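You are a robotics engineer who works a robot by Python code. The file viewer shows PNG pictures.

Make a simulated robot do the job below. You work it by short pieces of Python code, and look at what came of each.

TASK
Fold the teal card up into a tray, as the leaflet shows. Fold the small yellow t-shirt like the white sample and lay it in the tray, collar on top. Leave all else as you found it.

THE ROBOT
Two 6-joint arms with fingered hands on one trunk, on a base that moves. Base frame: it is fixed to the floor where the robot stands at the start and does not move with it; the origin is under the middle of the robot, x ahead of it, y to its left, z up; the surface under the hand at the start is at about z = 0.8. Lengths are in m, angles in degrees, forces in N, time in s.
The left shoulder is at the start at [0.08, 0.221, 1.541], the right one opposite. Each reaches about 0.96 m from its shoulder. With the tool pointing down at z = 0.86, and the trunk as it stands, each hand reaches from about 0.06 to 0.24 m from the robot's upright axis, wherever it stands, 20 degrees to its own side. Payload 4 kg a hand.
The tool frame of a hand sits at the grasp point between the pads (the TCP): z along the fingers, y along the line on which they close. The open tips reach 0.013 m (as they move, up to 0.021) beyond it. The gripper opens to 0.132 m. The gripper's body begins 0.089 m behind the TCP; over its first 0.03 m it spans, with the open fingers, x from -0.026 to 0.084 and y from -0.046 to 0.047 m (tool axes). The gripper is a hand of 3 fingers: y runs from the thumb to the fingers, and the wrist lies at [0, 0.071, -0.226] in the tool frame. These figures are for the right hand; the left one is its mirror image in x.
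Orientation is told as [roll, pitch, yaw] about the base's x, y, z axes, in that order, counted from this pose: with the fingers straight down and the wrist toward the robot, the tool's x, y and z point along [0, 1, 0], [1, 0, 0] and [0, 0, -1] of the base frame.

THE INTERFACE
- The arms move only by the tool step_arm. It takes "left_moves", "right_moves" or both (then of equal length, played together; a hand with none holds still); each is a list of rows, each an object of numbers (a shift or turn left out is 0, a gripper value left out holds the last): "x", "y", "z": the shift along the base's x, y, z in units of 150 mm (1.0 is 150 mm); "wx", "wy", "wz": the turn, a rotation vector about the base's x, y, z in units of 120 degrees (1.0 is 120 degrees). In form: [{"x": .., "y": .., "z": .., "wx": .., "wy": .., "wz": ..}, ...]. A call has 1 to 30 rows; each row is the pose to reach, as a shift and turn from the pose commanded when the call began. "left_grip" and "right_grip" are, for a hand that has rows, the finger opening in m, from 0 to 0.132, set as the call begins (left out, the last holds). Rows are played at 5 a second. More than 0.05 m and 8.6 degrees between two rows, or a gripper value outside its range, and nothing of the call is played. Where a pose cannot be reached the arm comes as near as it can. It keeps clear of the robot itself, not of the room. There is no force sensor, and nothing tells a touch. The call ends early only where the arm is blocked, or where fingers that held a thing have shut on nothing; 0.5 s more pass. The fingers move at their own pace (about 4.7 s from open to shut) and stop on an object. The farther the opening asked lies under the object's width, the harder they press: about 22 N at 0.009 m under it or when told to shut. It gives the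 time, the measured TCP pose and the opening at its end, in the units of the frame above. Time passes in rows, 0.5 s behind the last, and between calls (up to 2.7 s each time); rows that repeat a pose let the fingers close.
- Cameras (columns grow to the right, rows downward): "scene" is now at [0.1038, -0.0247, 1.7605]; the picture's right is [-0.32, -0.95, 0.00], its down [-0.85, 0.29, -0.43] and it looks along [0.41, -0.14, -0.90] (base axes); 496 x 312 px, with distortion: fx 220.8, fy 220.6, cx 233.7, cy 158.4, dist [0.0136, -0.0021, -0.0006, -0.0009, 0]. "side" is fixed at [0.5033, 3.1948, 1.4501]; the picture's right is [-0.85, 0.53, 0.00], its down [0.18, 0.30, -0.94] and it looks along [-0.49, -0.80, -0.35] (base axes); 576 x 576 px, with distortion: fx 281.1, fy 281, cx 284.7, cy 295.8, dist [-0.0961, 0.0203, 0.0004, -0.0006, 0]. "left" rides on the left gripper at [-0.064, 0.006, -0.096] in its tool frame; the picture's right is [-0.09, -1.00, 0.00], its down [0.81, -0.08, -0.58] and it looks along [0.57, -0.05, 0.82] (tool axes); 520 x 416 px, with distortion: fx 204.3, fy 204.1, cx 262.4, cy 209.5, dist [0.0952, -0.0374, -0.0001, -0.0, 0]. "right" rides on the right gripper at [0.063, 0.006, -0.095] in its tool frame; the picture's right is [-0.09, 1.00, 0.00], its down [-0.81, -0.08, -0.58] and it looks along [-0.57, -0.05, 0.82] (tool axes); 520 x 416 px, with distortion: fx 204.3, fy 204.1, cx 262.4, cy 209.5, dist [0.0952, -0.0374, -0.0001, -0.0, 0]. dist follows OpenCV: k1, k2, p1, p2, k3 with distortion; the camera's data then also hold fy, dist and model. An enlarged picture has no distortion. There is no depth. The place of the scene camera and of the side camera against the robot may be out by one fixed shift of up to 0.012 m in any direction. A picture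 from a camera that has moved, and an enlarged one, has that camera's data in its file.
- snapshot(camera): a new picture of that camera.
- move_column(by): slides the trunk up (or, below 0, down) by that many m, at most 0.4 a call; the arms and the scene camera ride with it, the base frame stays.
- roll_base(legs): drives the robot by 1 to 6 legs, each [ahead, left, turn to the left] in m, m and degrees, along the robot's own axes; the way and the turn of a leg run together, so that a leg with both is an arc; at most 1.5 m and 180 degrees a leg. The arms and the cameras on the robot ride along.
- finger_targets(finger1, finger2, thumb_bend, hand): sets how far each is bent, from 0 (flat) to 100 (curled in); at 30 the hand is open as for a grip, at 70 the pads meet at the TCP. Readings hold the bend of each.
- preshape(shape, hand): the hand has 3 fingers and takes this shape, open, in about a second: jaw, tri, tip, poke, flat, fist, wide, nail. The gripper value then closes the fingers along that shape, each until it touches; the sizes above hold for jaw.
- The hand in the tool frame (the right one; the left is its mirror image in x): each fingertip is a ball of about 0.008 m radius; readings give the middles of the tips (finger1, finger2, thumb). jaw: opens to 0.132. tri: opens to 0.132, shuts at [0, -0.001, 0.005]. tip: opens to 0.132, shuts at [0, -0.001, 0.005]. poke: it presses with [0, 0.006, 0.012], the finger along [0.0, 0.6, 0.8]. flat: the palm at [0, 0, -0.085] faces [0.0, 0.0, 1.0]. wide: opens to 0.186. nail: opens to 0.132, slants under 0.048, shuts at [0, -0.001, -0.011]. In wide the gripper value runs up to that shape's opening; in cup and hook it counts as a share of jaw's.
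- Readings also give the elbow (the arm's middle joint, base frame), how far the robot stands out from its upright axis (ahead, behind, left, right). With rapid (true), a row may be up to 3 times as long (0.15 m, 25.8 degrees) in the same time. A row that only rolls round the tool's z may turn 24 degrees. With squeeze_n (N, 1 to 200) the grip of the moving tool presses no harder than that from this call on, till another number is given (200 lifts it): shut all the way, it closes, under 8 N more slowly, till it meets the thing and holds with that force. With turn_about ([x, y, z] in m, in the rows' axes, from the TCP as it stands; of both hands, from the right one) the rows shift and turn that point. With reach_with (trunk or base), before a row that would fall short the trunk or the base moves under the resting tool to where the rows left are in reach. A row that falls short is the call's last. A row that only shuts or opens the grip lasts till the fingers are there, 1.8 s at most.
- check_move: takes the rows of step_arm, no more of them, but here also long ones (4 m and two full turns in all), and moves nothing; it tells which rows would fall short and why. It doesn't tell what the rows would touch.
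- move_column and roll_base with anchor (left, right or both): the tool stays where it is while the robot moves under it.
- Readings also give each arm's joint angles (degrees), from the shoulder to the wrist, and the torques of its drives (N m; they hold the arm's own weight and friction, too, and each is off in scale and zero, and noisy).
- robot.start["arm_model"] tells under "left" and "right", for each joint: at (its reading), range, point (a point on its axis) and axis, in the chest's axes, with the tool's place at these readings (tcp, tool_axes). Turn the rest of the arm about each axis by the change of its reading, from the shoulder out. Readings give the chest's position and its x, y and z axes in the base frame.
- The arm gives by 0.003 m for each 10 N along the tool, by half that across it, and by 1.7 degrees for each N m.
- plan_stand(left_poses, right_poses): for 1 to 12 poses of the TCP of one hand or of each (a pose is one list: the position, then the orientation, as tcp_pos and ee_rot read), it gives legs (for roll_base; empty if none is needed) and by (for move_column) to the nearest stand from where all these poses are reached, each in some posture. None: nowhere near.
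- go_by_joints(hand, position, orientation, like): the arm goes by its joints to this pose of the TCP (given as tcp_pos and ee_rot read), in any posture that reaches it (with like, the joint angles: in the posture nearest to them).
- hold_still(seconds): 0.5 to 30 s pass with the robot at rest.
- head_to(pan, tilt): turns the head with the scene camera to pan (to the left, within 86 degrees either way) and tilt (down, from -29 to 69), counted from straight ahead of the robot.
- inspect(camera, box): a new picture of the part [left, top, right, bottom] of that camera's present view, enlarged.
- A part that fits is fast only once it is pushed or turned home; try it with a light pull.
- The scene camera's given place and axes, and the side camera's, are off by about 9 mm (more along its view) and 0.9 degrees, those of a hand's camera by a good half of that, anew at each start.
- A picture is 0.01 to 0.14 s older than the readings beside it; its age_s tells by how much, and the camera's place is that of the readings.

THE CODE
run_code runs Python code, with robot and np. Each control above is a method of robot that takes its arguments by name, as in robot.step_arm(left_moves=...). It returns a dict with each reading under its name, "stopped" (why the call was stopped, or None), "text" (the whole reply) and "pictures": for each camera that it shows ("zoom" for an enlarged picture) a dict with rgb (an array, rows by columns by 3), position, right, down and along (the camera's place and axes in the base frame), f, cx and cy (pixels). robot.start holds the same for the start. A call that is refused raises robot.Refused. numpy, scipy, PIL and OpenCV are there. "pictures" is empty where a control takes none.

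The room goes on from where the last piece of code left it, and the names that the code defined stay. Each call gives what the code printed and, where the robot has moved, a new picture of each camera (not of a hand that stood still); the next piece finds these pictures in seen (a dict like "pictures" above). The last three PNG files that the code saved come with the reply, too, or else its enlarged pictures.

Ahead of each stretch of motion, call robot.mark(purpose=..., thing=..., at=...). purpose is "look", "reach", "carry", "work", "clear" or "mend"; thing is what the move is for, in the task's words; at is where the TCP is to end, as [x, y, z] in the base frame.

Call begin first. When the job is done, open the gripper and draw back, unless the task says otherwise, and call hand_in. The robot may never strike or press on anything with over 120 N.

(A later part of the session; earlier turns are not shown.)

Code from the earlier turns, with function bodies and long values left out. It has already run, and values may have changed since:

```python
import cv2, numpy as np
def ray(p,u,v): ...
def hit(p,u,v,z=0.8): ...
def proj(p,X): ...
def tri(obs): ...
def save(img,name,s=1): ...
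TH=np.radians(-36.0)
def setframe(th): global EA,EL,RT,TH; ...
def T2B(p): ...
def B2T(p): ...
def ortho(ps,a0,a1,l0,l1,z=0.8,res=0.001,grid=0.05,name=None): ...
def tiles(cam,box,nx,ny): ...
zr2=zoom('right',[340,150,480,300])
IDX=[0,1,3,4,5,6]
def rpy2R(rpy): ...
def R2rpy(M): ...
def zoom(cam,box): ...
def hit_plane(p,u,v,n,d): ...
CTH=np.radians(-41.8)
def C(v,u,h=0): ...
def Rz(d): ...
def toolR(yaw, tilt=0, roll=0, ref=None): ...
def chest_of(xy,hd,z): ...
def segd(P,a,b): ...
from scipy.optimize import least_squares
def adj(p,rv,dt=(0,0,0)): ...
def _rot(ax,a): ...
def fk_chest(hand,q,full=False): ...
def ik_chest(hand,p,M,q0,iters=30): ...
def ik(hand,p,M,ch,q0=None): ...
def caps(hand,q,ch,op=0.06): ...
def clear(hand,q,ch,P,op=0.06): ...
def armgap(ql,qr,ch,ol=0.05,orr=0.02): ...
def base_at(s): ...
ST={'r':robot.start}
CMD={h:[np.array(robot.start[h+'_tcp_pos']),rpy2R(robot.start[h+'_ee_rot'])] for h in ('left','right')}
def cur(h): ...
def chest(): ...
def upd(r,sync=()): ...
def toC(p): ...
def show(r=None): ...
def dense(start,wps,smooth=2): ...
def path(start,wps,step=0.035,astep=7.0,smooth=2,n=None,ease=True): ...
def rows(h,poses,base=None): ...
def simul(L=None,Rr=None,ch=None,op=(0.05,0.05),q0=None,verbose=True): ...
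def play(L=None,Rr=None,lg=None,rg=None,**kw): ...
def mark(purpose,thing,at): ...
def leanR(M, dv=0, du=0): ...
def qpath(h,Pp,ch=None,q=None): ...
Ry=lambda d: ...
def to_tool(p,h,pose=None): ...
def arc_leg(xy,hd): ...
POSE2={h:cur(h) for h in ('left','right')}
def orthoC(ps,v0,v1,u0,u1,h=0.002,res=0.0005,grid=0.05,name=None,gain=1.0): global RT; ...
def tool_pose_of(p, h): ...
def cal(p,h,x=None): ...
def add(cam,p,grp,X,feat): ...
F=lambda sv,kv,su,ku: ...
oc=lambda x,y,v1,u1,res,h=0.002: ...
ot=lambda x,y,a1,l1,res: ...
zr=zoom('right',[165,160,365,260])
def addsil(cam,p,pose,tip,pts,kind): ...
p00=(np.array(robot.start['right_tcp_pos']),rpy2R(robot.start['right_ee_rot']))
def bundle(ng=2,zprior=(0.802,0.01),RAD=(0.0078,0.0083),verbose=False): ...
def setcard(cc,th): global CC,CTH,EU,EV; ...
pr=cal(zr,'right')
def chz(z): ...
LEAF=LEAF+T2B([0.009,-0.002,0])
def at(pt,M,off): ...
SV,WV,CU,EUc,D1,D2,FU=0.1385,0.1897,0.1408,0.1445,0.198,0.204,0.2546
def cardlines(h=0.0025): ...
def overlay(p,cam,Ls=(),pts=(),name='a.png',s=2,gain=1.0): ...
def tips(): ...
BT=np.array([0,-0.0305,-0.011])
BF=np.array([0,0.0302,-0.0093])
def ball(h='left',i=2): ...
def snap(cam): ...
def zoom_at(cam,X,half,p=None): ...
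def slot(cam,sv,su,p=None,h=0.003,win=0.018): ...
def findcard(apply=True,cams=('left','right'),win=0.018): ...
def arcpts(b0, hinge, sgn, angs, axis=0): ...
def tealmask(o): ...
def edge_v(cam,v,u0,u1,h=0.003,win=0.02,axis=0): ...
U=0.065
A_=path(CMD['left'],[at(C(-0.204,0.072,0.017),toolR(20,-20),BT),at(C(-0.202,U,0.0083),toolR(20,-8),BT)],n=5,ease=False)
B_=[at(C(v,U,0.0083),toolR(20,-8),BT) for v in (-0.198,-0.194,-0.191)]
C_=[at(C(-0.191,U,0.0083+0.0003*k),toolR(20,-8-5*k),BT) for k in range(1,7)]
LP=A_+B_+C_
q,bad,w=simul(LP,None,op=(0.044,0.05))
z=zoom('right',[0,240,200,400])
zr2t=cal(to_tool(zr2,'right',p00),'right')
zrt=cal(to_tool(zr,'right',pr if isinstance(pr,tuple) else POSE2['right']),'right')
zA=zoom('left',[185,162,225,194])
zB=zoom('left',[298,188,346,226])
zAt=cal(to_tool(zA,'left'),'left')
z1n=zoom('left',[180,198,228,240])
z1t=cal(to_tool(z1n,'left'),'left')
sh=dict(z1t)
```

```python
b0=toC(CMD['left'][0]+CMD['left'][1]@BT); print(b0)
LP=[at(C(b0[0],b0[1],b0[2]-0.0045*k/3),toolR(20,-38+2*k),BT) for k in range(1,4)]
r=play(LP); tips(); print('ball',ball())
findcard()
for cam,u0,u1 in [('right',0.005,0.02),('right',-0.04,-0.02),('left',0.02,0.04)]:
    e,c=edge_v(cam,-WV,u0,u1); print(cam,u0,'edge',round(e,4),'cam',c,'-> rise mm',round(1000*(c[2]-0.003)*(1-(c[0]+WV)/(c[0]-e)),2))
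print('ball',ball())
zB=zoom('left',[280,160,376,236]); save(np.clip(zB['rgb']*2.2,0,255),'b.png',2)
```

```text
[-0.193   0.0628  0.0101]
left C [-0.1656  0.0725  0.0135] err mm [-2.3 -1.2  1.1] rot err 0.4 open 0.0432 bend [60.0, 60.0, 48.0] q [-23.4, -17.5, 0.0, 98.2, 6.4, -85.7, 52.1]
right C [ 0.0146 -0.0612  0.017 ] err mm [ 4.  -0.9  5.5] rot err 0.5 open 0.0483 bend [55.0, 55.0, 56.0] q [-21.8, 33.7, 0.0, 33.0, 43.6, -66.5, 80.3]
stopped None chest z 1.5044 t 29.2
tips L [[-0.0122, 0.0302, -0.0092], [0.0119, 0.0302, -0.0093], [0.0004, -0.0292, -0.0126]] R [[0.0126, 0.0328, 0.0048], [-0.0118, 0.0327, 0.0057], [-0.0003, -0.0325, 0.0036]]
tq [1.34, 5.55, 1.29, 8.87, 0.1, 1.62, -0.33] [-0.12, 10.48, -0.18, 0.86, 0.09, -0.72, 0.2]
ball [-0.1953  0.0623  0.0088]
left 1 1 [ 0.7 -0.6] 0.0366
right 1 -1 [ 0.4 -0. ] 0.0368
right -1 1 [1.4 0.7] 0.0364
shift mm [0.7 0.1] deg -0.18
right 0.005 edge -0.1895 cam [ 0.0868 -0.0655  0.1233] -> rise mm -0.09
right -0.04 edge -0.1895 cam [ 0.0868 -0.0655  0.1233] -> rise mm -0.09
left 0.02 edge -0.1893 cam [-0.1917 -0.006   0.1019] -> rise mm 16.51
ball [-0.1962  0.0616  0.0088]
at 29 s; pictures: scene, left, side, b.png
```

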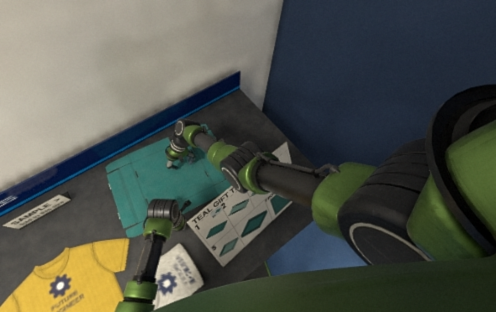

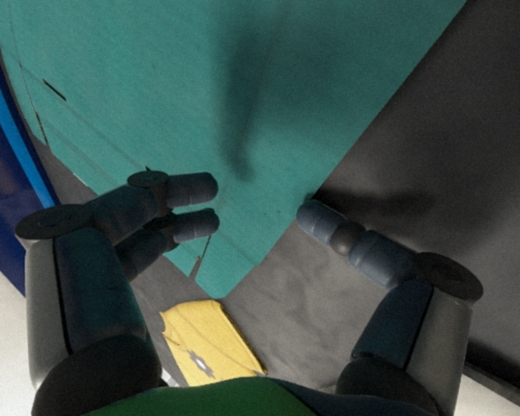

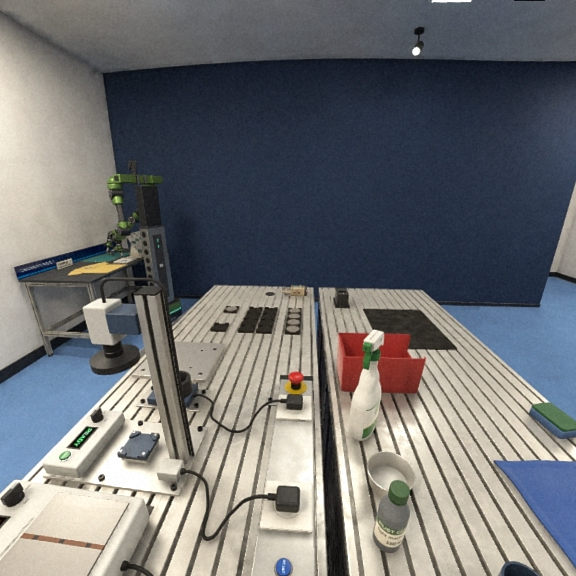

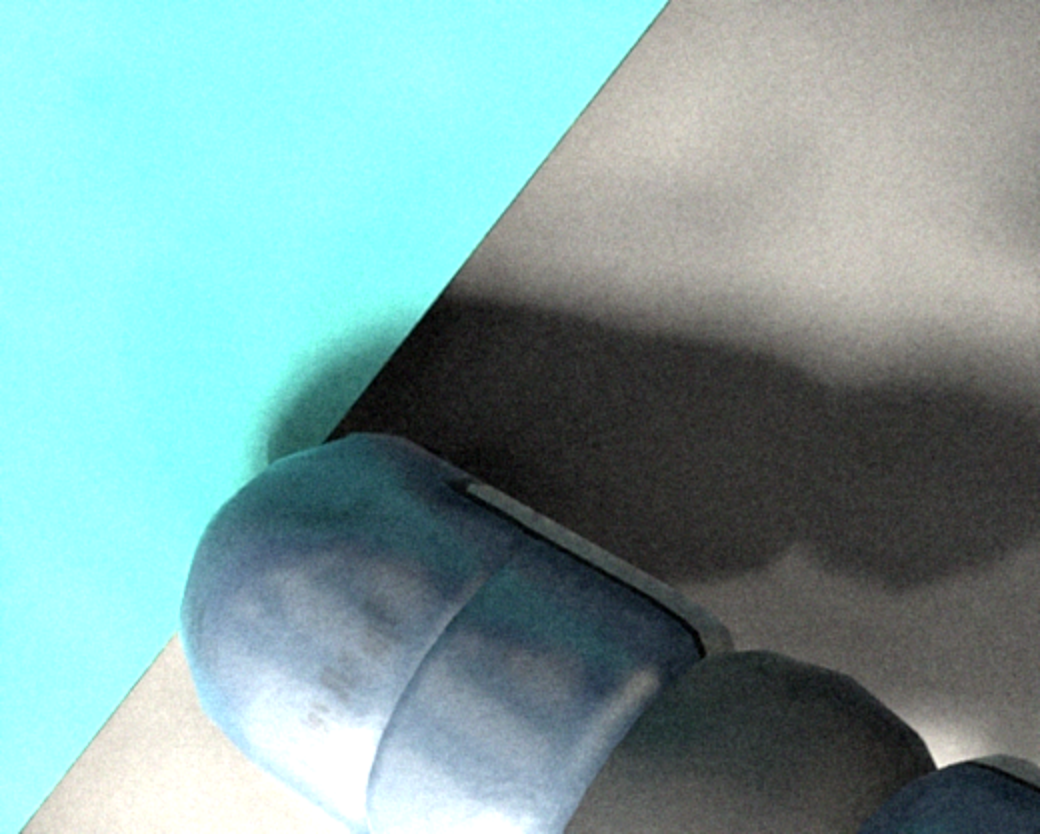

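```python
ch=chest(); qr=np.array(ST['r']['right_joint angles'])
for u in (0.07,0.10,0.125):
    for yaw in (140,150,155,160,165,170,180,190):
        s=''
        for v,h,t in [(-0.205,0.008,12),(-0.18,0.045,5),(-0.125,0.04,5)]:
            p,M=at(C(v,u,h),toolR(yaw,t),BF)
            q,ok=ik('left',p,M,ch,[-20,-20,0,100,10,-40,165])
            if not ok: q,ok=ik('left',p,M,ch,[-20,-20,0,100,-10,-40,-165])
            s+=' | %s %s'%(q[IDX].round().astype(int),clear('left',q,ch,LEAF)) if ok else ' | --'
        print(u,yaw,s)
```

```text
0.07 140  | [-12 -26  98  34 -26 137] (0.084, 'wrist') | [-12 -22 104  20 -40 151] (0.078, 'wrist') | [ -8 -14  97  23 -43 146] (0.098, 'fore2')
0.07 150  | [-17 -27  99   8 -20 170] (0.073, 'wrist') | [-14 -22 104   7 -37 170] (0.068, 'wrist') | [-10 -14  97  12 -39 163] (0.091, 'fore2')
0.07 155  | [ -19  -27   99   -9  -20 -169] (0.066, 'wrist') | -- | --
0.07 160  | [ -21  -27   99  -24  -22 -151] (0.059, 'wrist') | [ -17  -22  104   -8  -37 -169] (0.058, 'wrist') | --
0.07 165  | [ -24  -26   98  -35  -26 -136] (0.052, 'wrist') | [ -18  -22  104  -15  -39 -159] (0.053, 'wrist') | [ -13  -14   97   -9  -38 -168] (0.079, 'fore2')
0.07 170  | [ -26  -26   98  -42  -30 -125] (0.044, 'wrist') | [ -20  -22  104  -21  -41 -150] (0.048, 'wrist') | [ -14  -14   97  -15  -40 -158] (0.075, 'fore2')
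0.07 180  | [ -30  -25   98  -51  -40 -110] (0.03, 'wrist') | [ -22  -21  103  -31  -46 -134] (0.039, 'wrist') | [ -16  -14   97  -26  -44 -142] (0.068, 'fore2')
0.07 190  | [ -33  -23   97  -54  -50 -100] (0.017, 'wrist') | [ -24  -20  103  -38  -53 -121] (0.032, 'wrist') | [ -18  -13   96  -34  -50 -128] (0.061, 'fore2')
0.1 140  | [ -3 -28  99  45 -31 122] (0.111, 'wrist') | [ -5 -23 105  27 -43 141] (0.103, 'wrist') | [ -2 -15  98  28 -45 138] (0.117, 'fore2')
0.1 150  | [ -8 -28 100  27 -22 147] (0.1, 'wrist') | [ -7 -24 105  15 -38 159] (0.094, 'wrist') | [ -4 -16  98  18 -40 154] (0.111, 'fore2')
0.1 155  | [-10 -28 100  12 -20 166] (0.094, 'wrist') | [ -8 -24 105   8 -37 169] (0.089, 'wrist') | [ -5 -16  98  12 -39 163] (0.107, 'fore2')
0.1 160  | -- | -- | --
0.1 165  | [ -15  -28  100  -22  -21 -153] (0.08, 'wrist') | [ -11  -24  105   -7  -37 -170] (0.079, 'wrist') | --
0.1 170  | [ -18  -28   99  -34  -25 -137] (0.073, 'wrist') | [ -13  -24  105  -14  -38 -160] (0.074, 'wrist') | [  -8  -16   98   -9  -38 -167] (0.096, 'fore2')
0.1 180  | [ -22  -27   99  -48  -34 -117] (0.059, 'wrist') | [ -15  -23  105  -26  -42 -142] (0.064, 'wrist') | [ -10  -16   98  -21  -42 -149] (0.089, 'fore2')
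0.1 190  | [ -26  -26   98  -53  -45 -104] (0.045, 'wrist') | [ -17  -22  104  -35  -49 -127] (0.056, 'wrist') | [ -12  -15   98  -31  -47 -134] (0.082, 'fore2')
0.125 140  | [  5 -28  99  50 -37 112] (0.132, 'wrist') | [  2 -24 105  32 -46 133] (0.125, 'wrist') | [  3 -16  98  32 -48 132] (0.133, 'fore2')
0.125 150  | [  1 -29 100  39 -26 130] (0.124, 'wrist') | [ -1 -25 106  22 -40 149] (0.117, 'wrist') | [  2 -16  99  23 -42 147] (0.128, 'fore2')
0.125 155  | [ -2 -29 100  29 -22 144] (0.118, 'wrist') | [ -2 -25 106  15 -38 158] (0.112, 'wrist') | [  0 -17  99  17 -40 155] (0.124, 'fore2')
0.125 160  | [ -4 -30 100  14 -20 163] (0.112, 'wrist') | [ -3 -25 106   8 -36 168] (0.107, 'wrist') | [ -1 -17  99  11 -38 165] (0.121, 'fore2')
0.125 165  | -- | -- | --
0.125 170  | [ -10  -29  100  -21  -21 -154] (0.098, 'wrist') | [  -6  -25  106   -7  -36 -170] (0.097, 'wrist') | --
0.125 180  | [ -15  -29  100  -43  -29 -125] (0.083, 'wrist') | [  -9  -25  106  -21  -40 -150] (0.087, 'wrist') | [  -5  -17   99  -17  -40 -157] (0.106, 'fore2')
0.125 190  | [ -19  -28   99  -52  -39 -109] (0.069, 'wrist') | [ -11  -24  105  -31  -45 -134] (0.078, 'wrist') | [  -7  -16   99  -27  -44 -140] (0.099, 'fore2')
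at 29 s; pictures: none, as the robot has not moved
```

```python
BF1=np.array([-0.012,0.0302,-0.0093])
M157=toolR(157,12)
LP=path(CMD['left'],[at(C(-0.20,0.08,0.035),toolR(40,-22),BT),(C(-0.17,0.115,0.05),toolR(95,-3)),at(C(-0.205,0.128,0.03),toolR(150,10),BF1),at(C(-0.204,0.128,0.016),M157,BF1)],astep=8.2,ease=False)
MH=toolR(-88)
RP=path(CMD['right'],[(C(0.016,-0.055,0.034),MH),(C(0.016,0.03,0.034),MH),(C(0.016,0.03,0.012),MH)],step=0.02)
RP=[CMD['right']]*2+RP
q,bad,w=simul(LP,RP,op=(0.044,0.05))
print(qpath('left',LP)[:,[4,5]].T)
print(robot.check_move(left_moves=rows('left',LP),right_moves=rows('right',RP+[RP[-1]]*(len(LP)-len(RP))))['text'][:400])
```

```text
n 18 bad [('r', 7), ('r', 8), ('r', 9), ('r', 10), ('r', 11), ('r', 12), ('r', 13), ('r', 14), ('r', 15), ('r', 16), ('r', 17)] {'l-leaf': (0.055, 'fore2', 0), 'l-board': (0.304, 'cam', 9), 'r-leaf': (0.043, 'elb', 2), 'r-board': (0.108, 'cam', 14), 'arms': (0.074, 'cam/wrist', 7)} maxjump {'left': 19, 'right': 13} end q {'left': array([ -6., -30., 102.,  16., -21., 160.]), 'right': array([-31.,  45.,  11.,  48., -53.,  80.])}
[[-89. -91. -92. -92. -92. -90. -89. -86. -83. -79. -74. -68. -62. -54. -46. -38. -30. -21.]
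 [ 56.  60.  64.  69.  73.  78.  82.  86.  91.  95. 100. 104. 109. 114. 121. 129. 141. 160.]]
right hand would fall short: row 9, 10, 11, 12, 13, 14, 15, 16, 17, 18 (row 9: the arm is stretched; short by 0.009 m and 0.0 degrees; the last pose is in reach with the trunk moved by -0.15 m; with reach_with the robot looks for a place from which the rows are in reach)
left fingertips at the last pose, as now bent (base frame): [[0.537, -0.352, 0.817], [0.515, -0.361, 0.817], [0.548, -0.409, 0.8
at 29 s; pictures: scene, side
```

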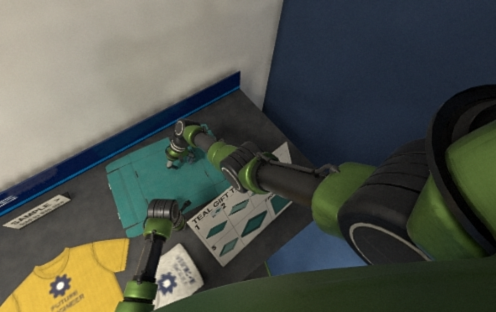

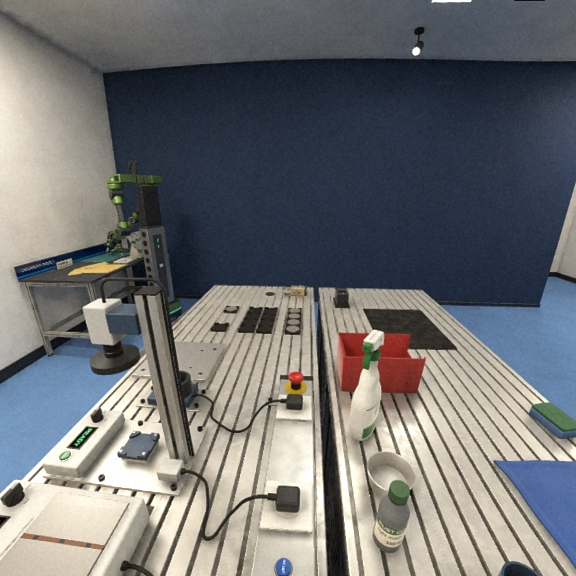

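```python
ch=chest()
for v,u in [(-0.01,0.02),(-0.02,0.02),(-0.03,0.015),(-0.02,0.0)]:
    q,ok=ik('right',C(v,u,0.012),MH,ch); ql,_=ik('left',*at(C(-0.118,0.128,0.04),toolR(157,0),BF1),ch,[0,-20,0,100,10,-40,160]); print(v,u,ok,q[3].round(),clear('right',q,ch,LEAF),armgap(ql,q,ch,0.044,0.05))
RP=path(CMD['right'],[(C(0.005,-0.055,0.032),MH),(C(-0.02,0.01,0.032),MH),(C(-0.02,0.01,0.012),MH)],step=0.02)
RP=[CMD['right']]*3+RP
q,bad,w=simul(LP,RP,op=(0.044,0.05))
assert not bad and w['r-leaf'][0]>0.02
mark('mend','teal card: near long wall',LP[-1][0])
r=play(LP,RP); tips()
findcard()
for cam,u0,u1 in [('right',0.0,0.02),('right',-0.06,-0.04),('left',0.07,0.09)]:
    try:
        e,c=edge_v(cam,-WV,u0,u1); print(cam,u0,'edge',round(e,4),'cam',c,'-> rise mm',round(1000*(c[2]-0.003)*(1-(c[0]+WV)/(c[0]-e)),2))
    except Exception as ex: print(ex)
print(ball('left',0),ball('left',1))
z=zoom('left',[100,100,340,290]); overlay(z,'left',cardlines(0.003),[],'a.png',gain=1.8)
```

```text
-0.01 0.02 True 26.0 (0.048, 'elb') (0.012, 't/t')
-0.02 0.02 True 34.0 (0.029, 'elb') (0.004, 't/t')
-0.03 0.015 True 40.0 (0.013, 'elb') (-0.0, 't/t')
-0.02 0.0 True 38.0 (0.02, 'elb') (0.017, 't/t')
n 18 bad [] {'l-leaf': (0.055, 'fore2', 0), 'l-board': (0.304, 'cam', 9), 'r-leaf': (0.019, 'elb', 7), 'r-board': (0.143, 'cam', 0), 'arms': (0.058, 'cam/wrist', 8)} maxjump {'left': 19, 'right': 9} end q {'left': array([ -6., -30., 102.,  16., -21., 160.]), 'right': array([-30.,  31.,  36.,  44., -61.,  88.])}
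Traceback (most recent call last):
  File "code42", line 8, in <module>
    assert not bad and w['r-leaf'][0]>0.02
           ^^^^^^^^^^^^^^^^^^^^^^^^^^^^^^^
AssertionError
at 29 s; pictures: none, as the robot has not moved
```

```python
hv,hu=-0.003,-0.008
q,ok=ik('right',C(hv,hu,0.012),MH,ch); print(ok,q[3].round(),clear('right',q,ch,LEAF),armgap(ql,q,ch,0.044,0.05))
RP=path(CMD['right'],[(C(0.008,-0.055,0.03),MH),(C(hv,hu,0.03),MH),(C(hv,hu,0.012),MH)],step=0.02)
RP=[CMD['right']]*3+RP
q,bad,w=simul(LP,RP,op=(0.044,0.05))
assert not bad and w['r-leaf'][0]>0.025
mark('mend','teal card: near long wall',LP[-1][0])
r=play(LP,RP); tips()
findcard()
for cam,u0,u1 in [('right',0.0,0.02),('right',-0.06,-0.04),('left',0.07,0.09)]:
    try:
        e,c=edge_v(cam,-WV,u0,u1); print(cam,u0,'edge',round(e,4),'cam',c,'-> rise mm',round(1000*(c[2]-0.003)*(1-(c[0]+WV)/(c[0]-e)),2))
    except Exception as ex: print(ex)
print(ball('left',0),ball('left',1))
z=zoom('left',[100,100,340,290]); overlay(z,'left',cardlines(0.003),[],'a.png',gain=1.8)
```

```text
True 29.0 (0.043, 'elb') (0.033, 't/t')
n 18 bad [] {'l-leaf': (0.055, 'fore2', 0), 'l-board': (0.304, 'cam', 9), 'r-leaf': (0.032, 'elb', 4), 'r-board': (0.143, 'cam', 0), 'arms': (0.071, 'cam/wrist', 6)} maxjump {'left': 19, 'right': 9} end q {'left': array([ -6., -30., 102.,  16., -21., 160.]), 'right': array([-28.,  35.,  29.,  45., -61.,  84.])}
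left C [-0.1796  0.1028  0.0138] err mm [ 0.1 -1.9  0.6] rot err 0.2 open 0.0432 bend [60.0, 60.0, 48.0] q [-6.1, -30.6, 0.0, 102.5, 16.0, -20.8, 160.8]
right C [-0.0012 -0.0083  0.0175] err mm [ 1.8 -0.3  5.5] rot err 0.2 open 0.0506 bend [54.0, 55.0, 55.0] q [-27.8, 33.2, 0.0, 33.9, 44.0, -62.4, 86.5]
stopped None chest z 1.5044 t 33.5
tips L [[-0.0122, 0.0302, -0.0092], [0.0119, 0.0302, -0.0093], [0.0003, -0.0311, -0.0114]] R [[0.0116, 0.0338, 0.0059], [-0.0115, 0.0322, 0.0046], [-0.0002, -0.0355, 0.0048]]
tq [-0.08, -0.54, 1.26, 7.43, 0.4, 0.91, -0.02] [0.28, 12.29, -0.24, 2.15, 0.08, 0.26, -0.39]
left -1 1 [-0.8  0.7] 0.0366
shift mm [-0.8  0.7] deg 0.0
right 0.0 edge -0.1885 cam [ 0.0729 -0.0152  0.1232] -> rise mm -0.55
right -0.06 edge -0.1889 cam [ 0.0729 -0.0152  0.1232] -> rise mm -0.37
left 0.07 edge -0.1885 cam [-0.1768  0.1739  0.1122] -> rise mm -11.16
[-0.203   0.1255  0.0165] [-0.2124  0.1033  0.0166]
at 33 s; pictures: scene, right, left, side, a.png
```

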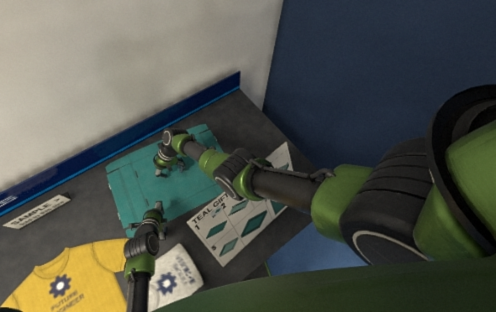

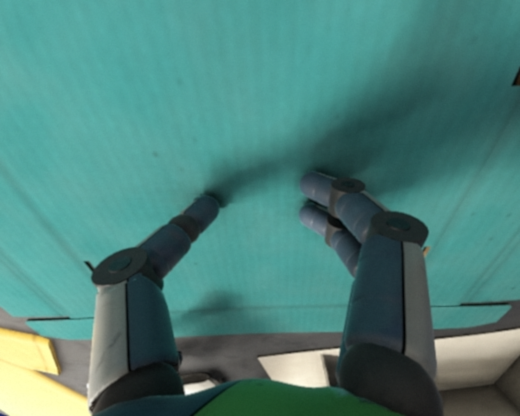

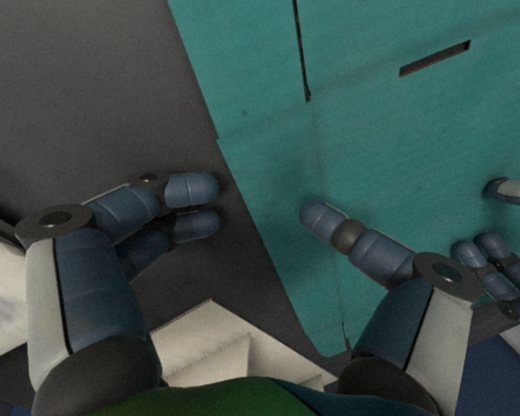

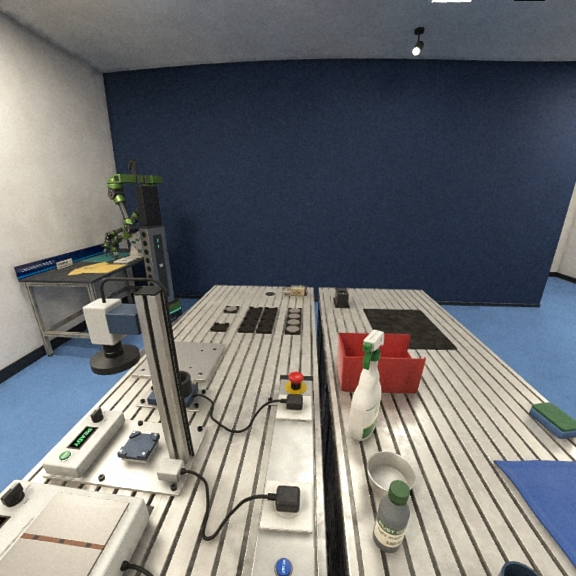

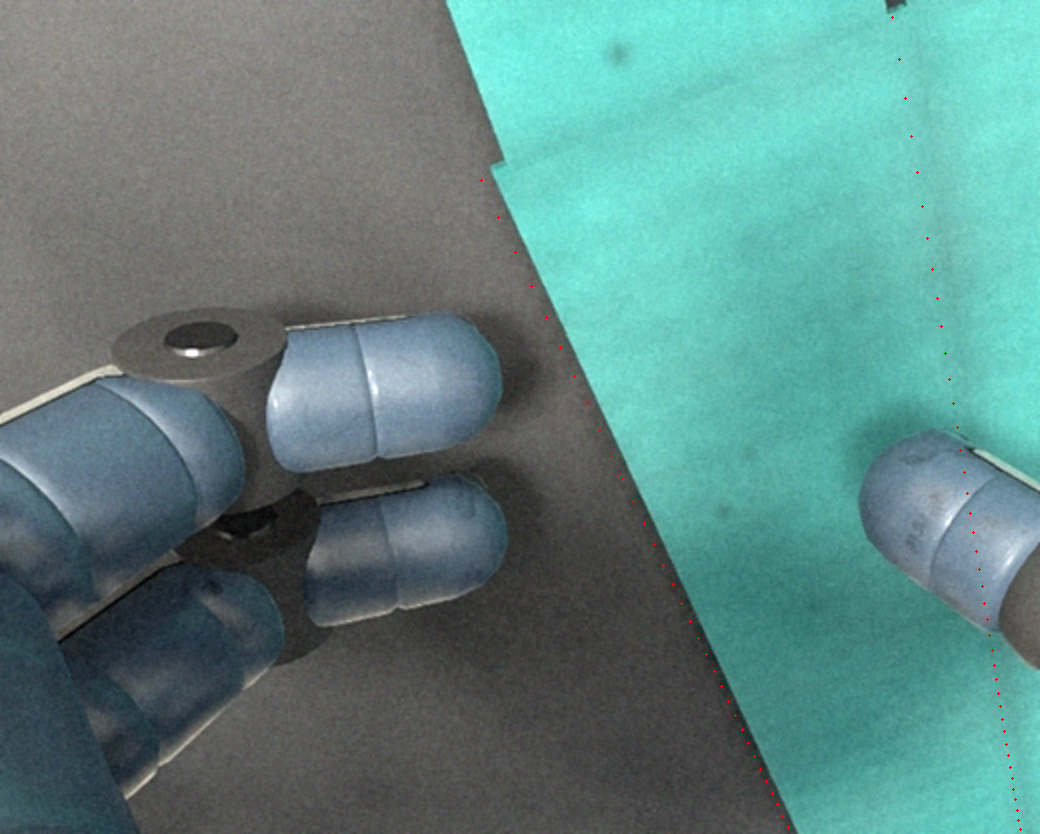

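```python
setcard(C(0.0012,0),CTH)
z=zoom('left',[440,165,520,310]); save(np.clip(z['rgb']*1.8,0,255),'c.png',2)
LP=[at(C(v,0.127,h),M157,BF1) for v,h in [(-0.2045,0.011),(-0.2035,0.0062),(-0.200,0.0058),(-0.196,0.0058),(-0.1925,0.0058),(-0.190,0.0058)]]
mark('work','teal card: near long wall',LP[-1][0])
r=play(LP); tips(); print(ball('left',0),ball('left',1))
for cam,u0,u1 in [('right',0.0,0.02),('right',-0.06,-0.04),('left',0.07,0.09)]:
    e,c=edge_v(cam,-WV,u0,u1); print(cam,u0,'edge',round(e,4))
findcard(False)
z=zoom('left',[130,130,280,250]); overlay(z,'left',cardlines(0.003),[],'a.png',gain=1.8)
```

```text
left C [-0.168   0.1028  0.004 ] err mm [-2.3 -0.8  1. ] rot err 0.5 open 0.0445 bend [59.0, 60.0, 48.0] q [-5.0, -28.3, 0.0, 99.6, 17.8, -20.8, 158.5]
right C [-0.0012 -0.0088  0.0172] err mm [ 2.2 -0.1  5.2] rot err 0.3 open 0.0499 bend [55.0, 55.0, 55.0] q [-27.7, 33.3, 0.0, 33.7, 44.2, -62.2, 86.1]
stopped None chest z 1.5044 t 35.4
tips L [[-0.0124, 0.0333, -0.0112], [0.012, 0.0301, -0.0104], [0.0003, -0.0311, -0.0114]] R [[0.0121, 0.0319, 0.0049], [-0.0115, 0.0322, 0.0046], [0.0005, -0.0341, 0.0038]]
tq [1.98, 2.06, 0.96, 7.43, -0.18, 1.43, -0.48] [0.22, 11.97, -0.07, 1.99, -0.09, -0.18, -0.09]
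[-0.1954  0.1277  0.0082] [-0.2018  0.1039  0.0081]
right 0.0 edge -0.1893
right -0.06 edge -0.1899
left 0.07 edge -0.1885
left -1 1 [0.2 0.5] 0.0366
shift mm [0.2 0.5] deg 0.0
at 35 s; pictures: scene, left, side, c.png, a.png
```

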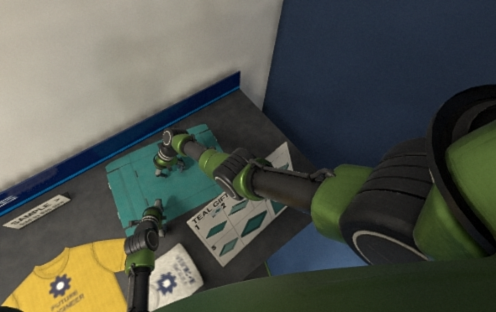

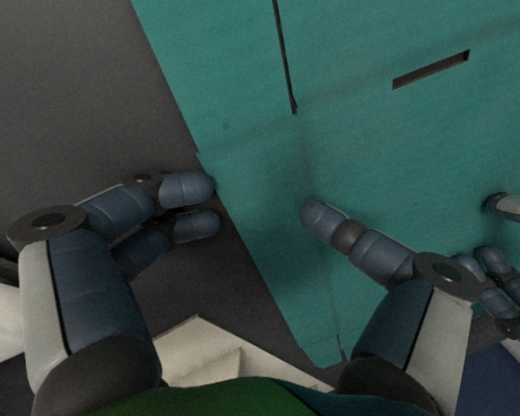

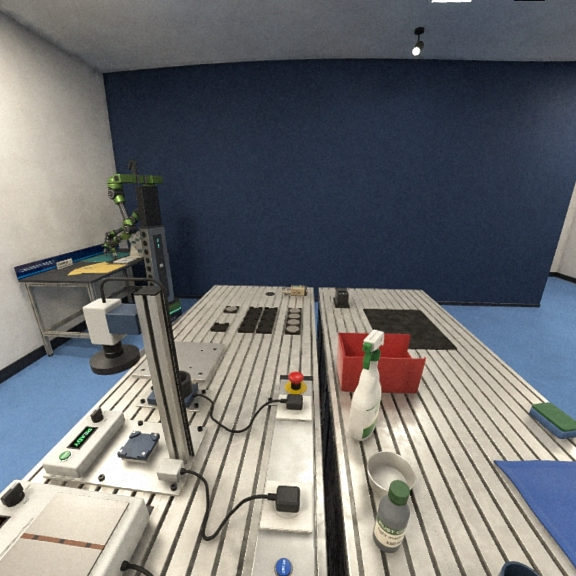

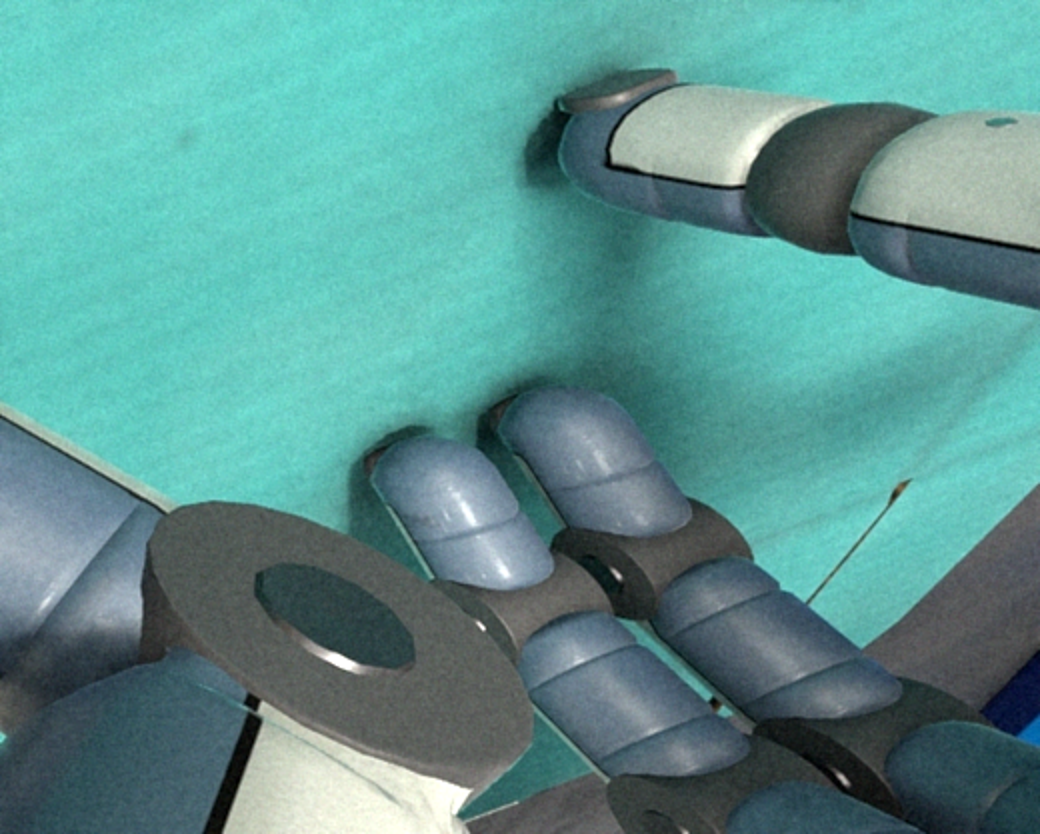

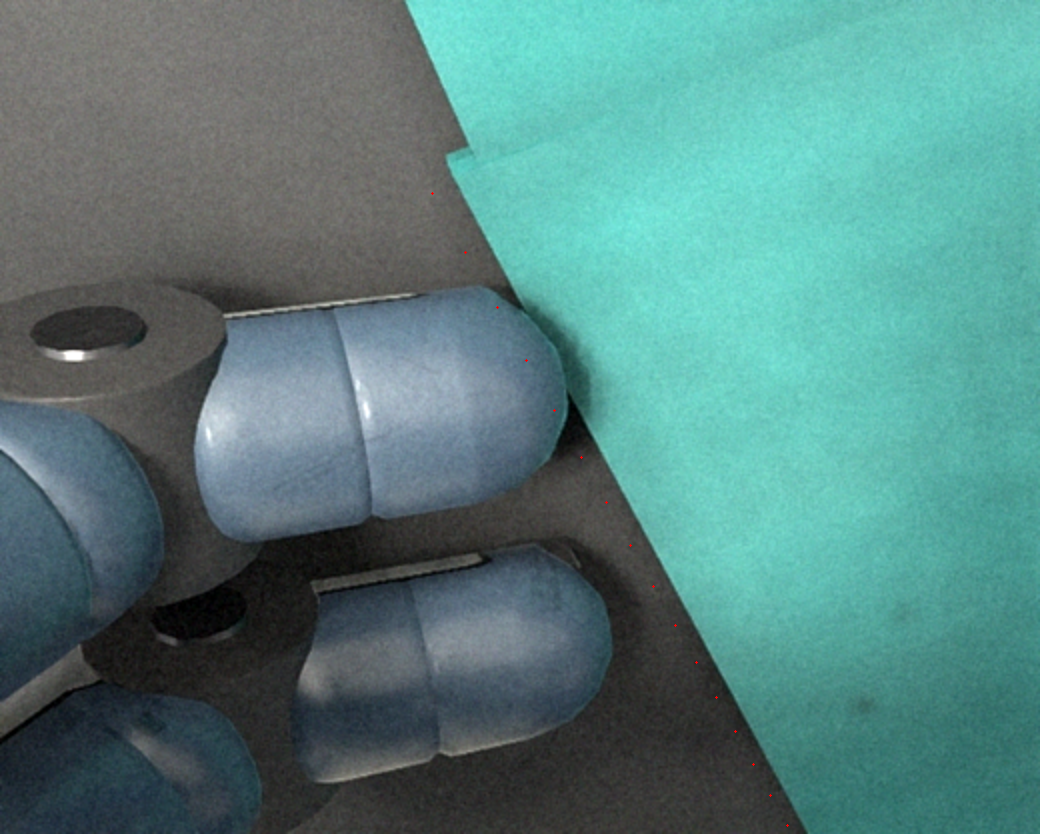

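```python
zz_=zoom('left',[478,180,520,226]); save(np.clip(zz_['rgb']*1.8,0,255),'a.png',2)
zz2=zoom('left',[445,232,510,284]); save(np.clip(zz2['rgb']*1.8,0,255),'b.png',2)
zq=to_tool(cal(zz_,'left'),'right'); zq2=to_tool(cal(zz2,'left'),'right')
print(zq['position'],proj(zq,ST['r']['right_fingertips'][2])*2,zq['f'],proj(zq2,ST['r']['right_fingertips'][:2])*2,zq2['f'])
```

```text
[-0.1577 -0.1886 -0.0864] [[631.7646 501.1978]] 1957.5 [[710.5531 348.5744]
 [320.7774 504.2963]] 1721.3
at 35 s; pictures: a.png, b.png
```

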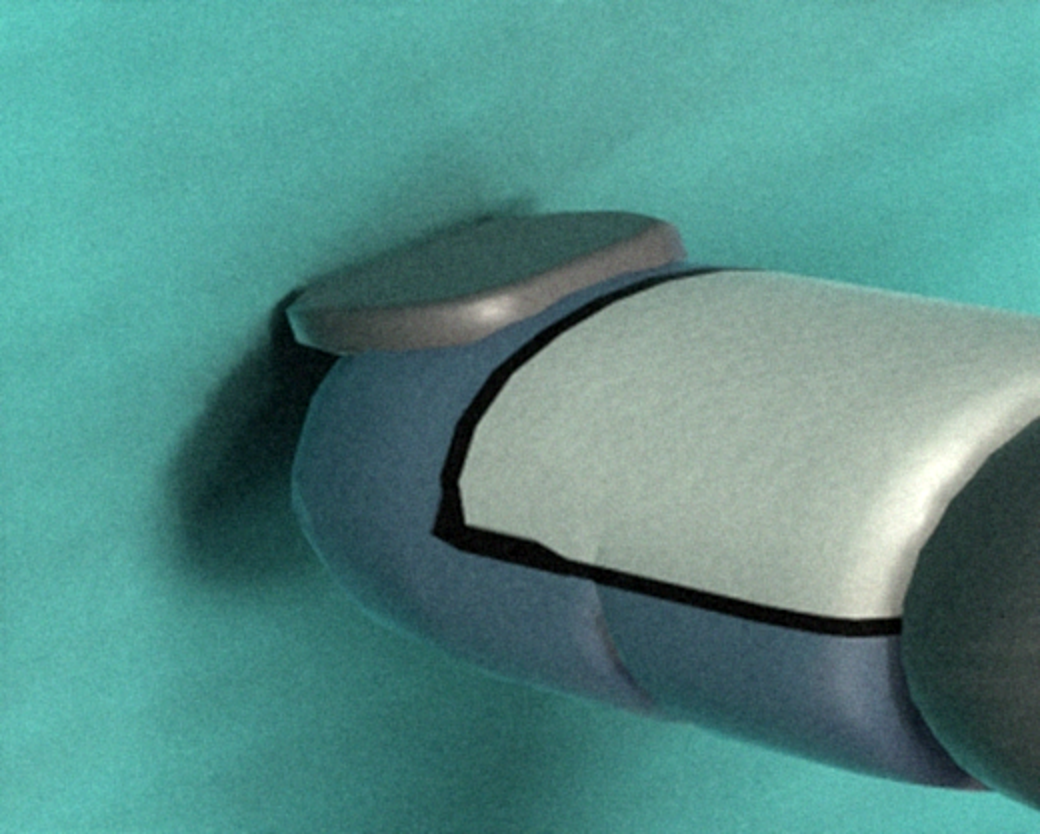

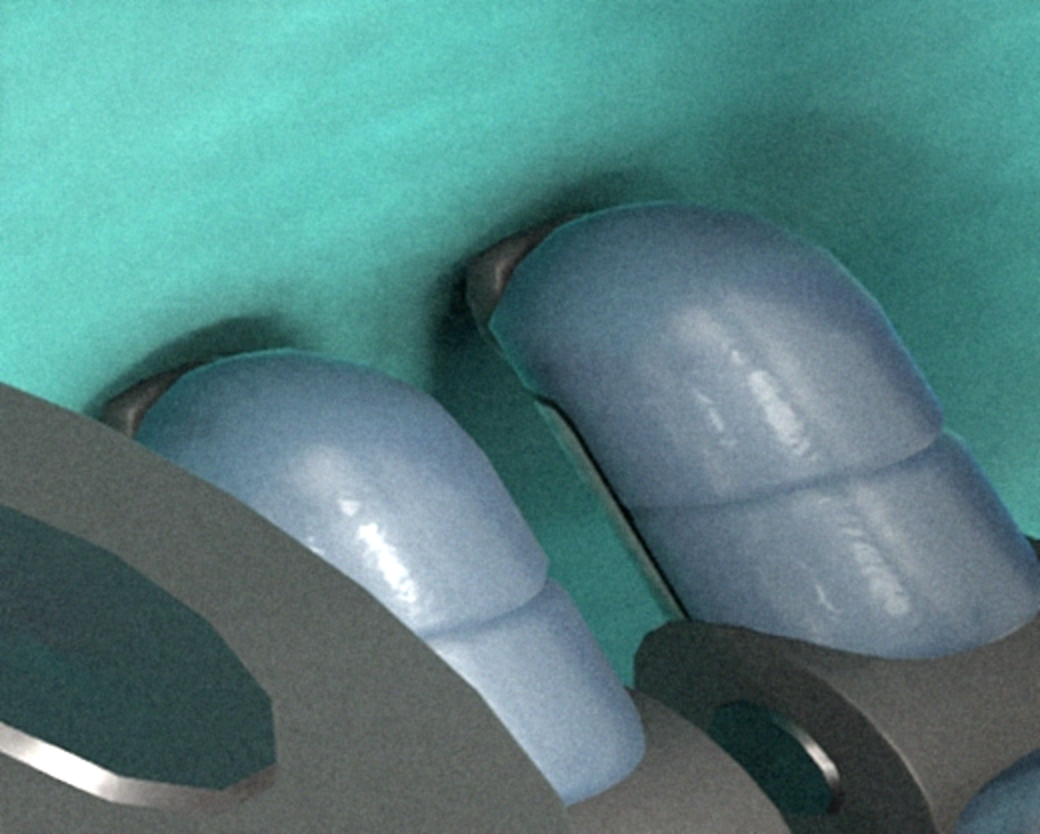

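```python
b0=toC(CMD['left'][0]+CMD['left'][1]@BF1); Mk=CMD['left'][1]
b0[0]+=0.003; corner=np.array([-WV+0.001,b0[1],0.0015]); off=b0-corner; off[2]+=0.0015
LP=[at(C(*b0),Mk,BF1)]+[at(C(*(b+off)),Mk,BF1) for b in arcpts(corner,(-SV,0.0015),-1,[2,5,8,12,16])]
r=play(LP); tips(); print(ball('left',0),ball('left',1))
for cam,u0,u1 in [('right',0.0,0.02),('right',-0.06,-0.04),('left',0.07,0.09)]:
    e,c=edge_v(cam,-WV-0.015,u0,u1,win=0.03); print(cam,u0,'edge',round(e,4),'rise',round(1000*(c[2]-0.003)*(1-(c[0]+WV)/(c[0]-e)),2))
findcard(False)
z=zoom('left',[130,110,330,270]); overlay(z,'left',cardlines(0.003),[],'a.png',gain=1.8)
```

```text
left C [-0.1604  0.1022  0.0186] err mm [ 0.4 -1.4  0.3] rot err 0.2 open 0.0432 bend [61.0, 60.0, 48.0] q [-4.5, -28.3, 0.0, 102.2, 17.6, -23.3, 158.4]
right C [-0.0007 -0.0083  0.017 ] err mm [2.7 0.4 5. ] rot err 0.3 open 0.0486 bend [56.0, 56.0, 55.0] q [-27.8, 33.3, 0.0, 33.6, 44.0, -62.2, 86.3]
stopped None chest z 1.5044 t 37.0
tips L [[-0.0115, 0.029, -0.0105], [0.012, 0.0301, -0.0104], [0.0003, -0.0311, -0.0114]] R [[0.0121, 0.0319, 0.0049], [-0.0127, 0.0322, 0.005], [0.0005, -0.0324, 0.0046]]
tq [1.9, -0.95, 1.39, 7.63, 0.39, 0.75, -0.14] [0.47, 11.67, -0.19, 2.17, -0.24, -0.04, -0.04]
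[-0.184   0.1247  0.0229] [-0.1942  0.1035  0.0226]
right 0.0 edge -0.1879 rise -0.83
right -0.06 edge -0.1895 rise -0.09
left 0.07 edge -0.1843 rise -23.44
left -1 1 [5.6 1.3] 0.0366
shift mm [5.6 1.3] deg 0.0
at 37 s; pictures: scene, left, side, a.png
```

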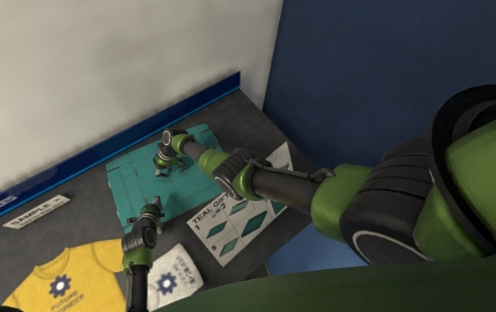

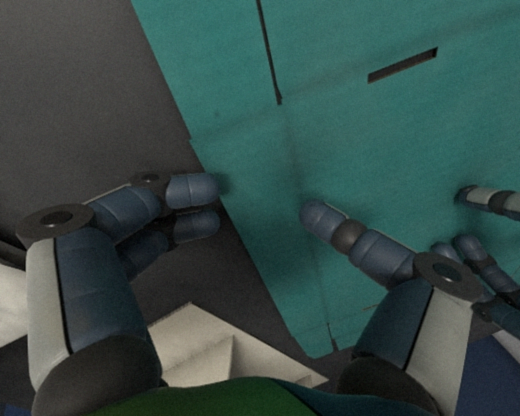

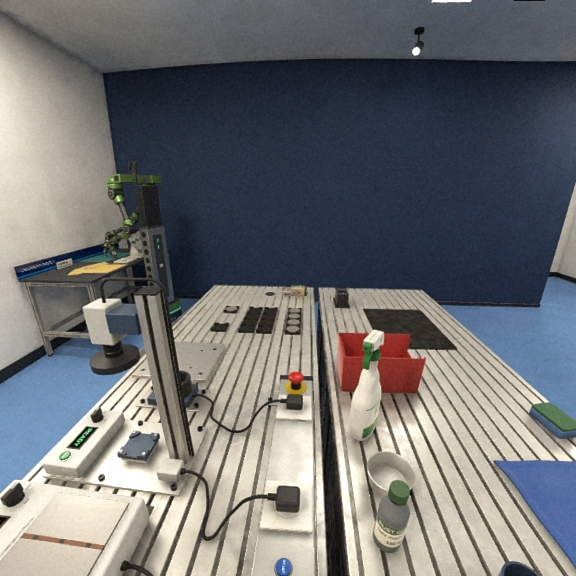

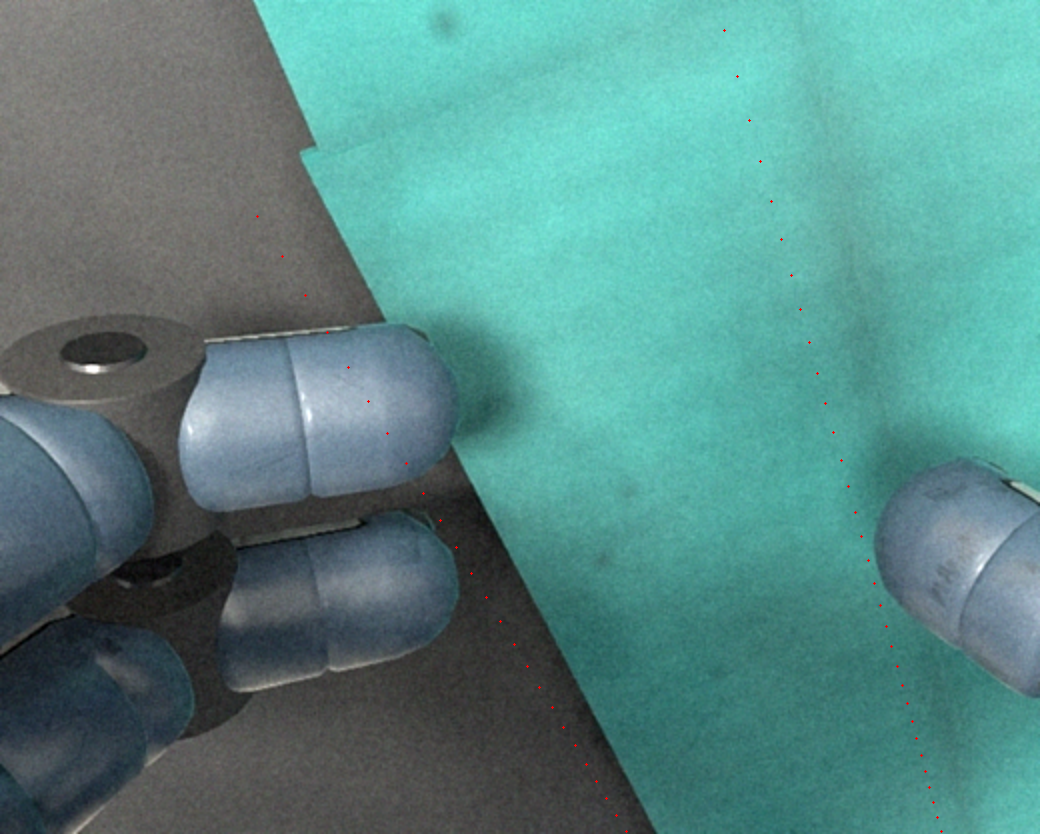

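```python
outl=[(288,308),(400,305),(480,295),(560,265),(665,222),(610,211),(500,217),(400,248),(305,290)]
sil=[(293,480),(310,400),(320,560),(380,620),(335,365)]
side_lo=[(450,660),(560,692),(650,716)]; side_hi=[(760,272),(880,288),(1030,316)]
o=zq['position']; ry=lambda uv:ray(zq,uv[0]/2,uv[1]/2)[1]
def resn(x):
    c=np.array([0,x[0],x[1]]); rb=x[2]; sl=x[3]; n0=np.array([0,x[4],x[5]])+c; be=x[6]; a_,b_=x[7],x[8]; oo=o+np.array([x[9],0,0])
    ax=np.array([0,np.sin(sl),np.cos(sl)]); e=np.array([0,np.sin(be),np.cos(be)]); nn=np.array([0,np.cos(be),-np.sin(be)]); r_=[]
    for uv in sil: r_.append(np.linalg.norm(np.cross(ry(uv),c-oo))-rb)
    for uv in side_lo+side_hi:
        m=np.cross(ry(uv),ax); r_.append(abs((c-oo)@m)/np.linalg.norm(m)-rb-0.0003)
    for uv in outl:
        d=ry(uv); X=oo+d*((n0-oo)@nn)/(d@nn); s_=(X-n0)@e; r_.append((((abs(s_)/a_)**2.5+(abs(X[0])/b_)**2.5)**0.4-1)*0.003)
    r_+=[(x[0]+0.0341)*0.1,(x[1]-0.0038)*0.1,x[9]*0.05]
    return np.array(r_)/0.0002
for be0 in (0.3,0.7,1.0):
    s=least_squares(resn,[-0.034,0.004,0.009,0.38,-0.007,0.006,be0,0.005,0.006,0],x_scale=[.001,.001,.001,.1,.001,.001,.1,.001,.001,.001]); x=s.x
    e=np.array([np.sin(x[6]),np.cos(x[6])]); tip=x[4:6]+x[7]*e; sl=x[3]
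    print('cost %.1f'%s.cost,'ball',x[:3].round(4),'slant',np.degrees(sl).round(1),'nail angle',np.degrees(x[6]).round(1),'a,b',x[7:9].round(4),'tip ahead,below',(tip*1000).round(1),'L,rho',(1000*np.array([tip@[np.sin(sl),np.cos(sl)],tip@[-np.cos(sl),np.sin(sl)]])).round(1),'dx',x[9].round(4))
```

```text
cost 0.7 ball [-0.035   0.0052  0.0085] slant 22.8 nail angle -38.2 a,b [29.8632  0.5132] tip ahead,below [-0.1 11.7] L,rho [10.7  4.6] dx -0.0001
cost 0.7 ball [-0.035   0.0052  0.0085] slant 22.8 nail angle -38.2 a,b [29.8293  0.515 ] tip ahead,below [-0.  11.7] L,rho [10.8  4.5] dx -0.0001
cost 0.7 ball [-0.035   0.0052  0.0085] slant 22.8 nail angle 57.4 a,b [0.2562 0.2078] tip ahead,below [225.5 150.9] L,rho [ 226.4 -149.5] dx -0.0001
at 37 s; pictures: none, as the robot has not moved
```

```python
ball_c=np.array([0,-0.035,0.0052]); sl=np.radians(22.8); tt=np.linspace(0,2*np.pi,400)
def outline(x,pw):
    n0=ball_c+np.array([0,x[0],x[1]]); e=np.array([0,np.sin(x[2]),np.cos(x[2])])
    cs=np.sign(np.cos(tt))*np.abs(np.cos(tt))**(2/pw); sn=np.sign(np.sin(tt))*np.abs(np.sin(tt))**(2/pw)
    return n0+x[3]*cs[:,None]*e+x[4]*sn[:,None]*np.array([1,0,0])
for pw in (2,3):
  for be0 in (0.3,0.8):
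    f=lambda x:np.array([np.linalg.norm(proj(zq,outline(x,pw))*2-uv,axis=1).min() for uv in outl]+[ (x[5]-x[0])*1e5])
    for y0 in (-0.005,-0.008):
        s=least_squares(lambda x:f(np.r_[x,y0]),[y0,0.006,be0,0.004,0.006],x_scale=[.001,.001,.1,.001,.001],diff_step=0.02); x=s.x
        e=np.array([np.sin(x[2]),np.cos(x[2])]); tip=x[:2]+x[3]*e
        print(pw,'cost %.0f'%s.cost,'centre',(x[:2]*1000).round(1),'angle',np.degrees(x[2]).round(1),'a,b',(x[3:5]*1000).round(1),'tip',(tip*1000).round(1),'L,rho',(1000*np.array([tip@[np.sin(sl),np.cos(sl)],tip@[-np.cos(sl),np.sin(sl)]])).round(1))
pR,MR=cur('right'); print('thumb centre h',toC(pR+MR@ball_c))
```

```text
2 cost 244 centre [-5.   7.7] angle 42.7 a,b [5.9 7.8] tip [-1.  12.1] L,rho [10.8  5.6]
2 cost 221 centre [-8.   5.6] angle 43.5 a,b [6.9 6.6] tip [-3.2 10.6] L,rho [8.5 7.1]
2 cost 494 centre [-5.   7.8] angle 87.2 a,b [-2.3 19.1] tip [-7.3  7.7] L,rho [4.3 9.7]
2 cost 438 centre [-8.   5.9] angle 9.4 a,b [ 1.7 10.7] tip [-7.7  7.6] L,rho [ 4.  10.1]
3 cost 516 centre [-5.   7.8] angle 70.7 a,b [ 4.7 13. ] tip [-0.5  9.4] L,rho [8.4 4.1]
3 cost 182 centre [-8.   5.6] angle 41.5 a,b [5.7 6.1] tip [-4.2  9.8] L,rho [7.4 7.7]
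3 cost 2827 centre [-5.   3.6] angle 32.2 a,b [10.1 11.5] tip [ 0.4 12.1] L,rho [11.3  4.3]
3 cost 437 centre [-8.   5.9] angle 6.6 a,b [1.6 9. ] tip [-7.8  7.5] L,rho [ 3.9 10.1]
thumb centre h [-0.0019  0.0267  0.0117]
at 37 s; pictures: none, as the robot has not moved
```

```python
def fit_edge(cam_list):
    pts=[]
    for cam,u0,u1 in cam_list:
        e,c=edge_v(cam,-WV,u0,u1); pts.append(((u0+u1)/2,e))
    pts=np.array(pts); k,b=np.polyfit(pts[:,0],pts[:,1],1); print(pts.round(4).tolist(),'slope deg',np.degrees(k).round(2),'v0',round(b+WV,4)); return k,b
k,b=fit_edge([('left',0.07,0.09),('left',0.0,0.02),('left',-0.1,-0.08),('right',-0.06,-0.04)])
s_=slot('left',-1,1)[0]; print(s_)
th=-np.arctan(k); t=s_-Rz(np.degrees(th))[:2,:2]@np.array([-0.0728,0.1372]); print(t,np.degrees(th)); setcard(C(t[0],t[1]),CTH+th)
print('card yaw in T',np.degrees(CTH-TH),'corners T',[B2T(C(v,u)).round(3)[:2] for v,u in [(0.18,0.25),(0.19,0.14),(-0.19,-0.14),(-0.18,-0.24)]])
ch=chest()
ql,ok=ik('left',*at(C(-0.160,0.122,0.045),toolR(159,12),BF1),ch,[0,-20,0,100,10,-40,160]); print(ok,ql)
for v,u,yaw in [(-0.02,0.07,-115),(-0.025,0.08,-115),(-0.02,0.08,-125),(-0.03,0.09,-120),(-0.01,0.08,-130),(-0.035,0.07,-100)]:
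    q,ok=ik('right',C(v,u,0.008),toolR(yaw),ch); print(v,u,yaw,ok,q[IDX].round(),clear('right',q,ch,LEAF),armgap(ql,q,ch,0.044,0.07))
```

```text
[[0.08, -0.1843], [0.01, -0.1857], [-0.09, -0.1879], [-0.05, -0.1895]] slope deg 1.54 v0 0.0032
[-0.0672  0.1385]
[ 0.0019 -0.0006] -1.5385304057530784
card yaw in T -9.478892678382776 corners T [array([1.047, 0.094]), array([ 1.039, -0.016]), array([ 0.618, -0.229]), array([ 0.611, -0.33 ])]
True [ -2.822  -24.8791   0.     104.2026  16.3156 -28.88   159.376 ]
-0.02 0.07 -115 True [-38.  32.  34.  38. -38. 120.] (0.022, 'elb') (0.027, 't/wrist')
-0.025 0.08 -115 True [-39.  32.  33.  37. -37. 122.] (0.023, 'elb') (0.021, 't/wrist')
-0.02 0.08 -125 True [-40.  32.  34.  29. -32. 137.] (0.019, 'elb') (0.026, 't/wrist')
-0.03 0.09 -120 True [-41.  32.  34.  32. -34. 131.] (0.018, 'elb') (0.017, 't/wrist')
-0.01 0.08 -130 True [-40.  34.  30.  25. -28. 143.] (0.03, 'elb') (0.035, 't/wrist')
-0.035 0.07 -100 True [-37.  32.  34.  43. -47. 104.] (0.022, 'elb') (0.014, 't/wrist')
at 37 s; pictures: 219_zoom.png, 221_zoom.png, 223_zoom.png
```

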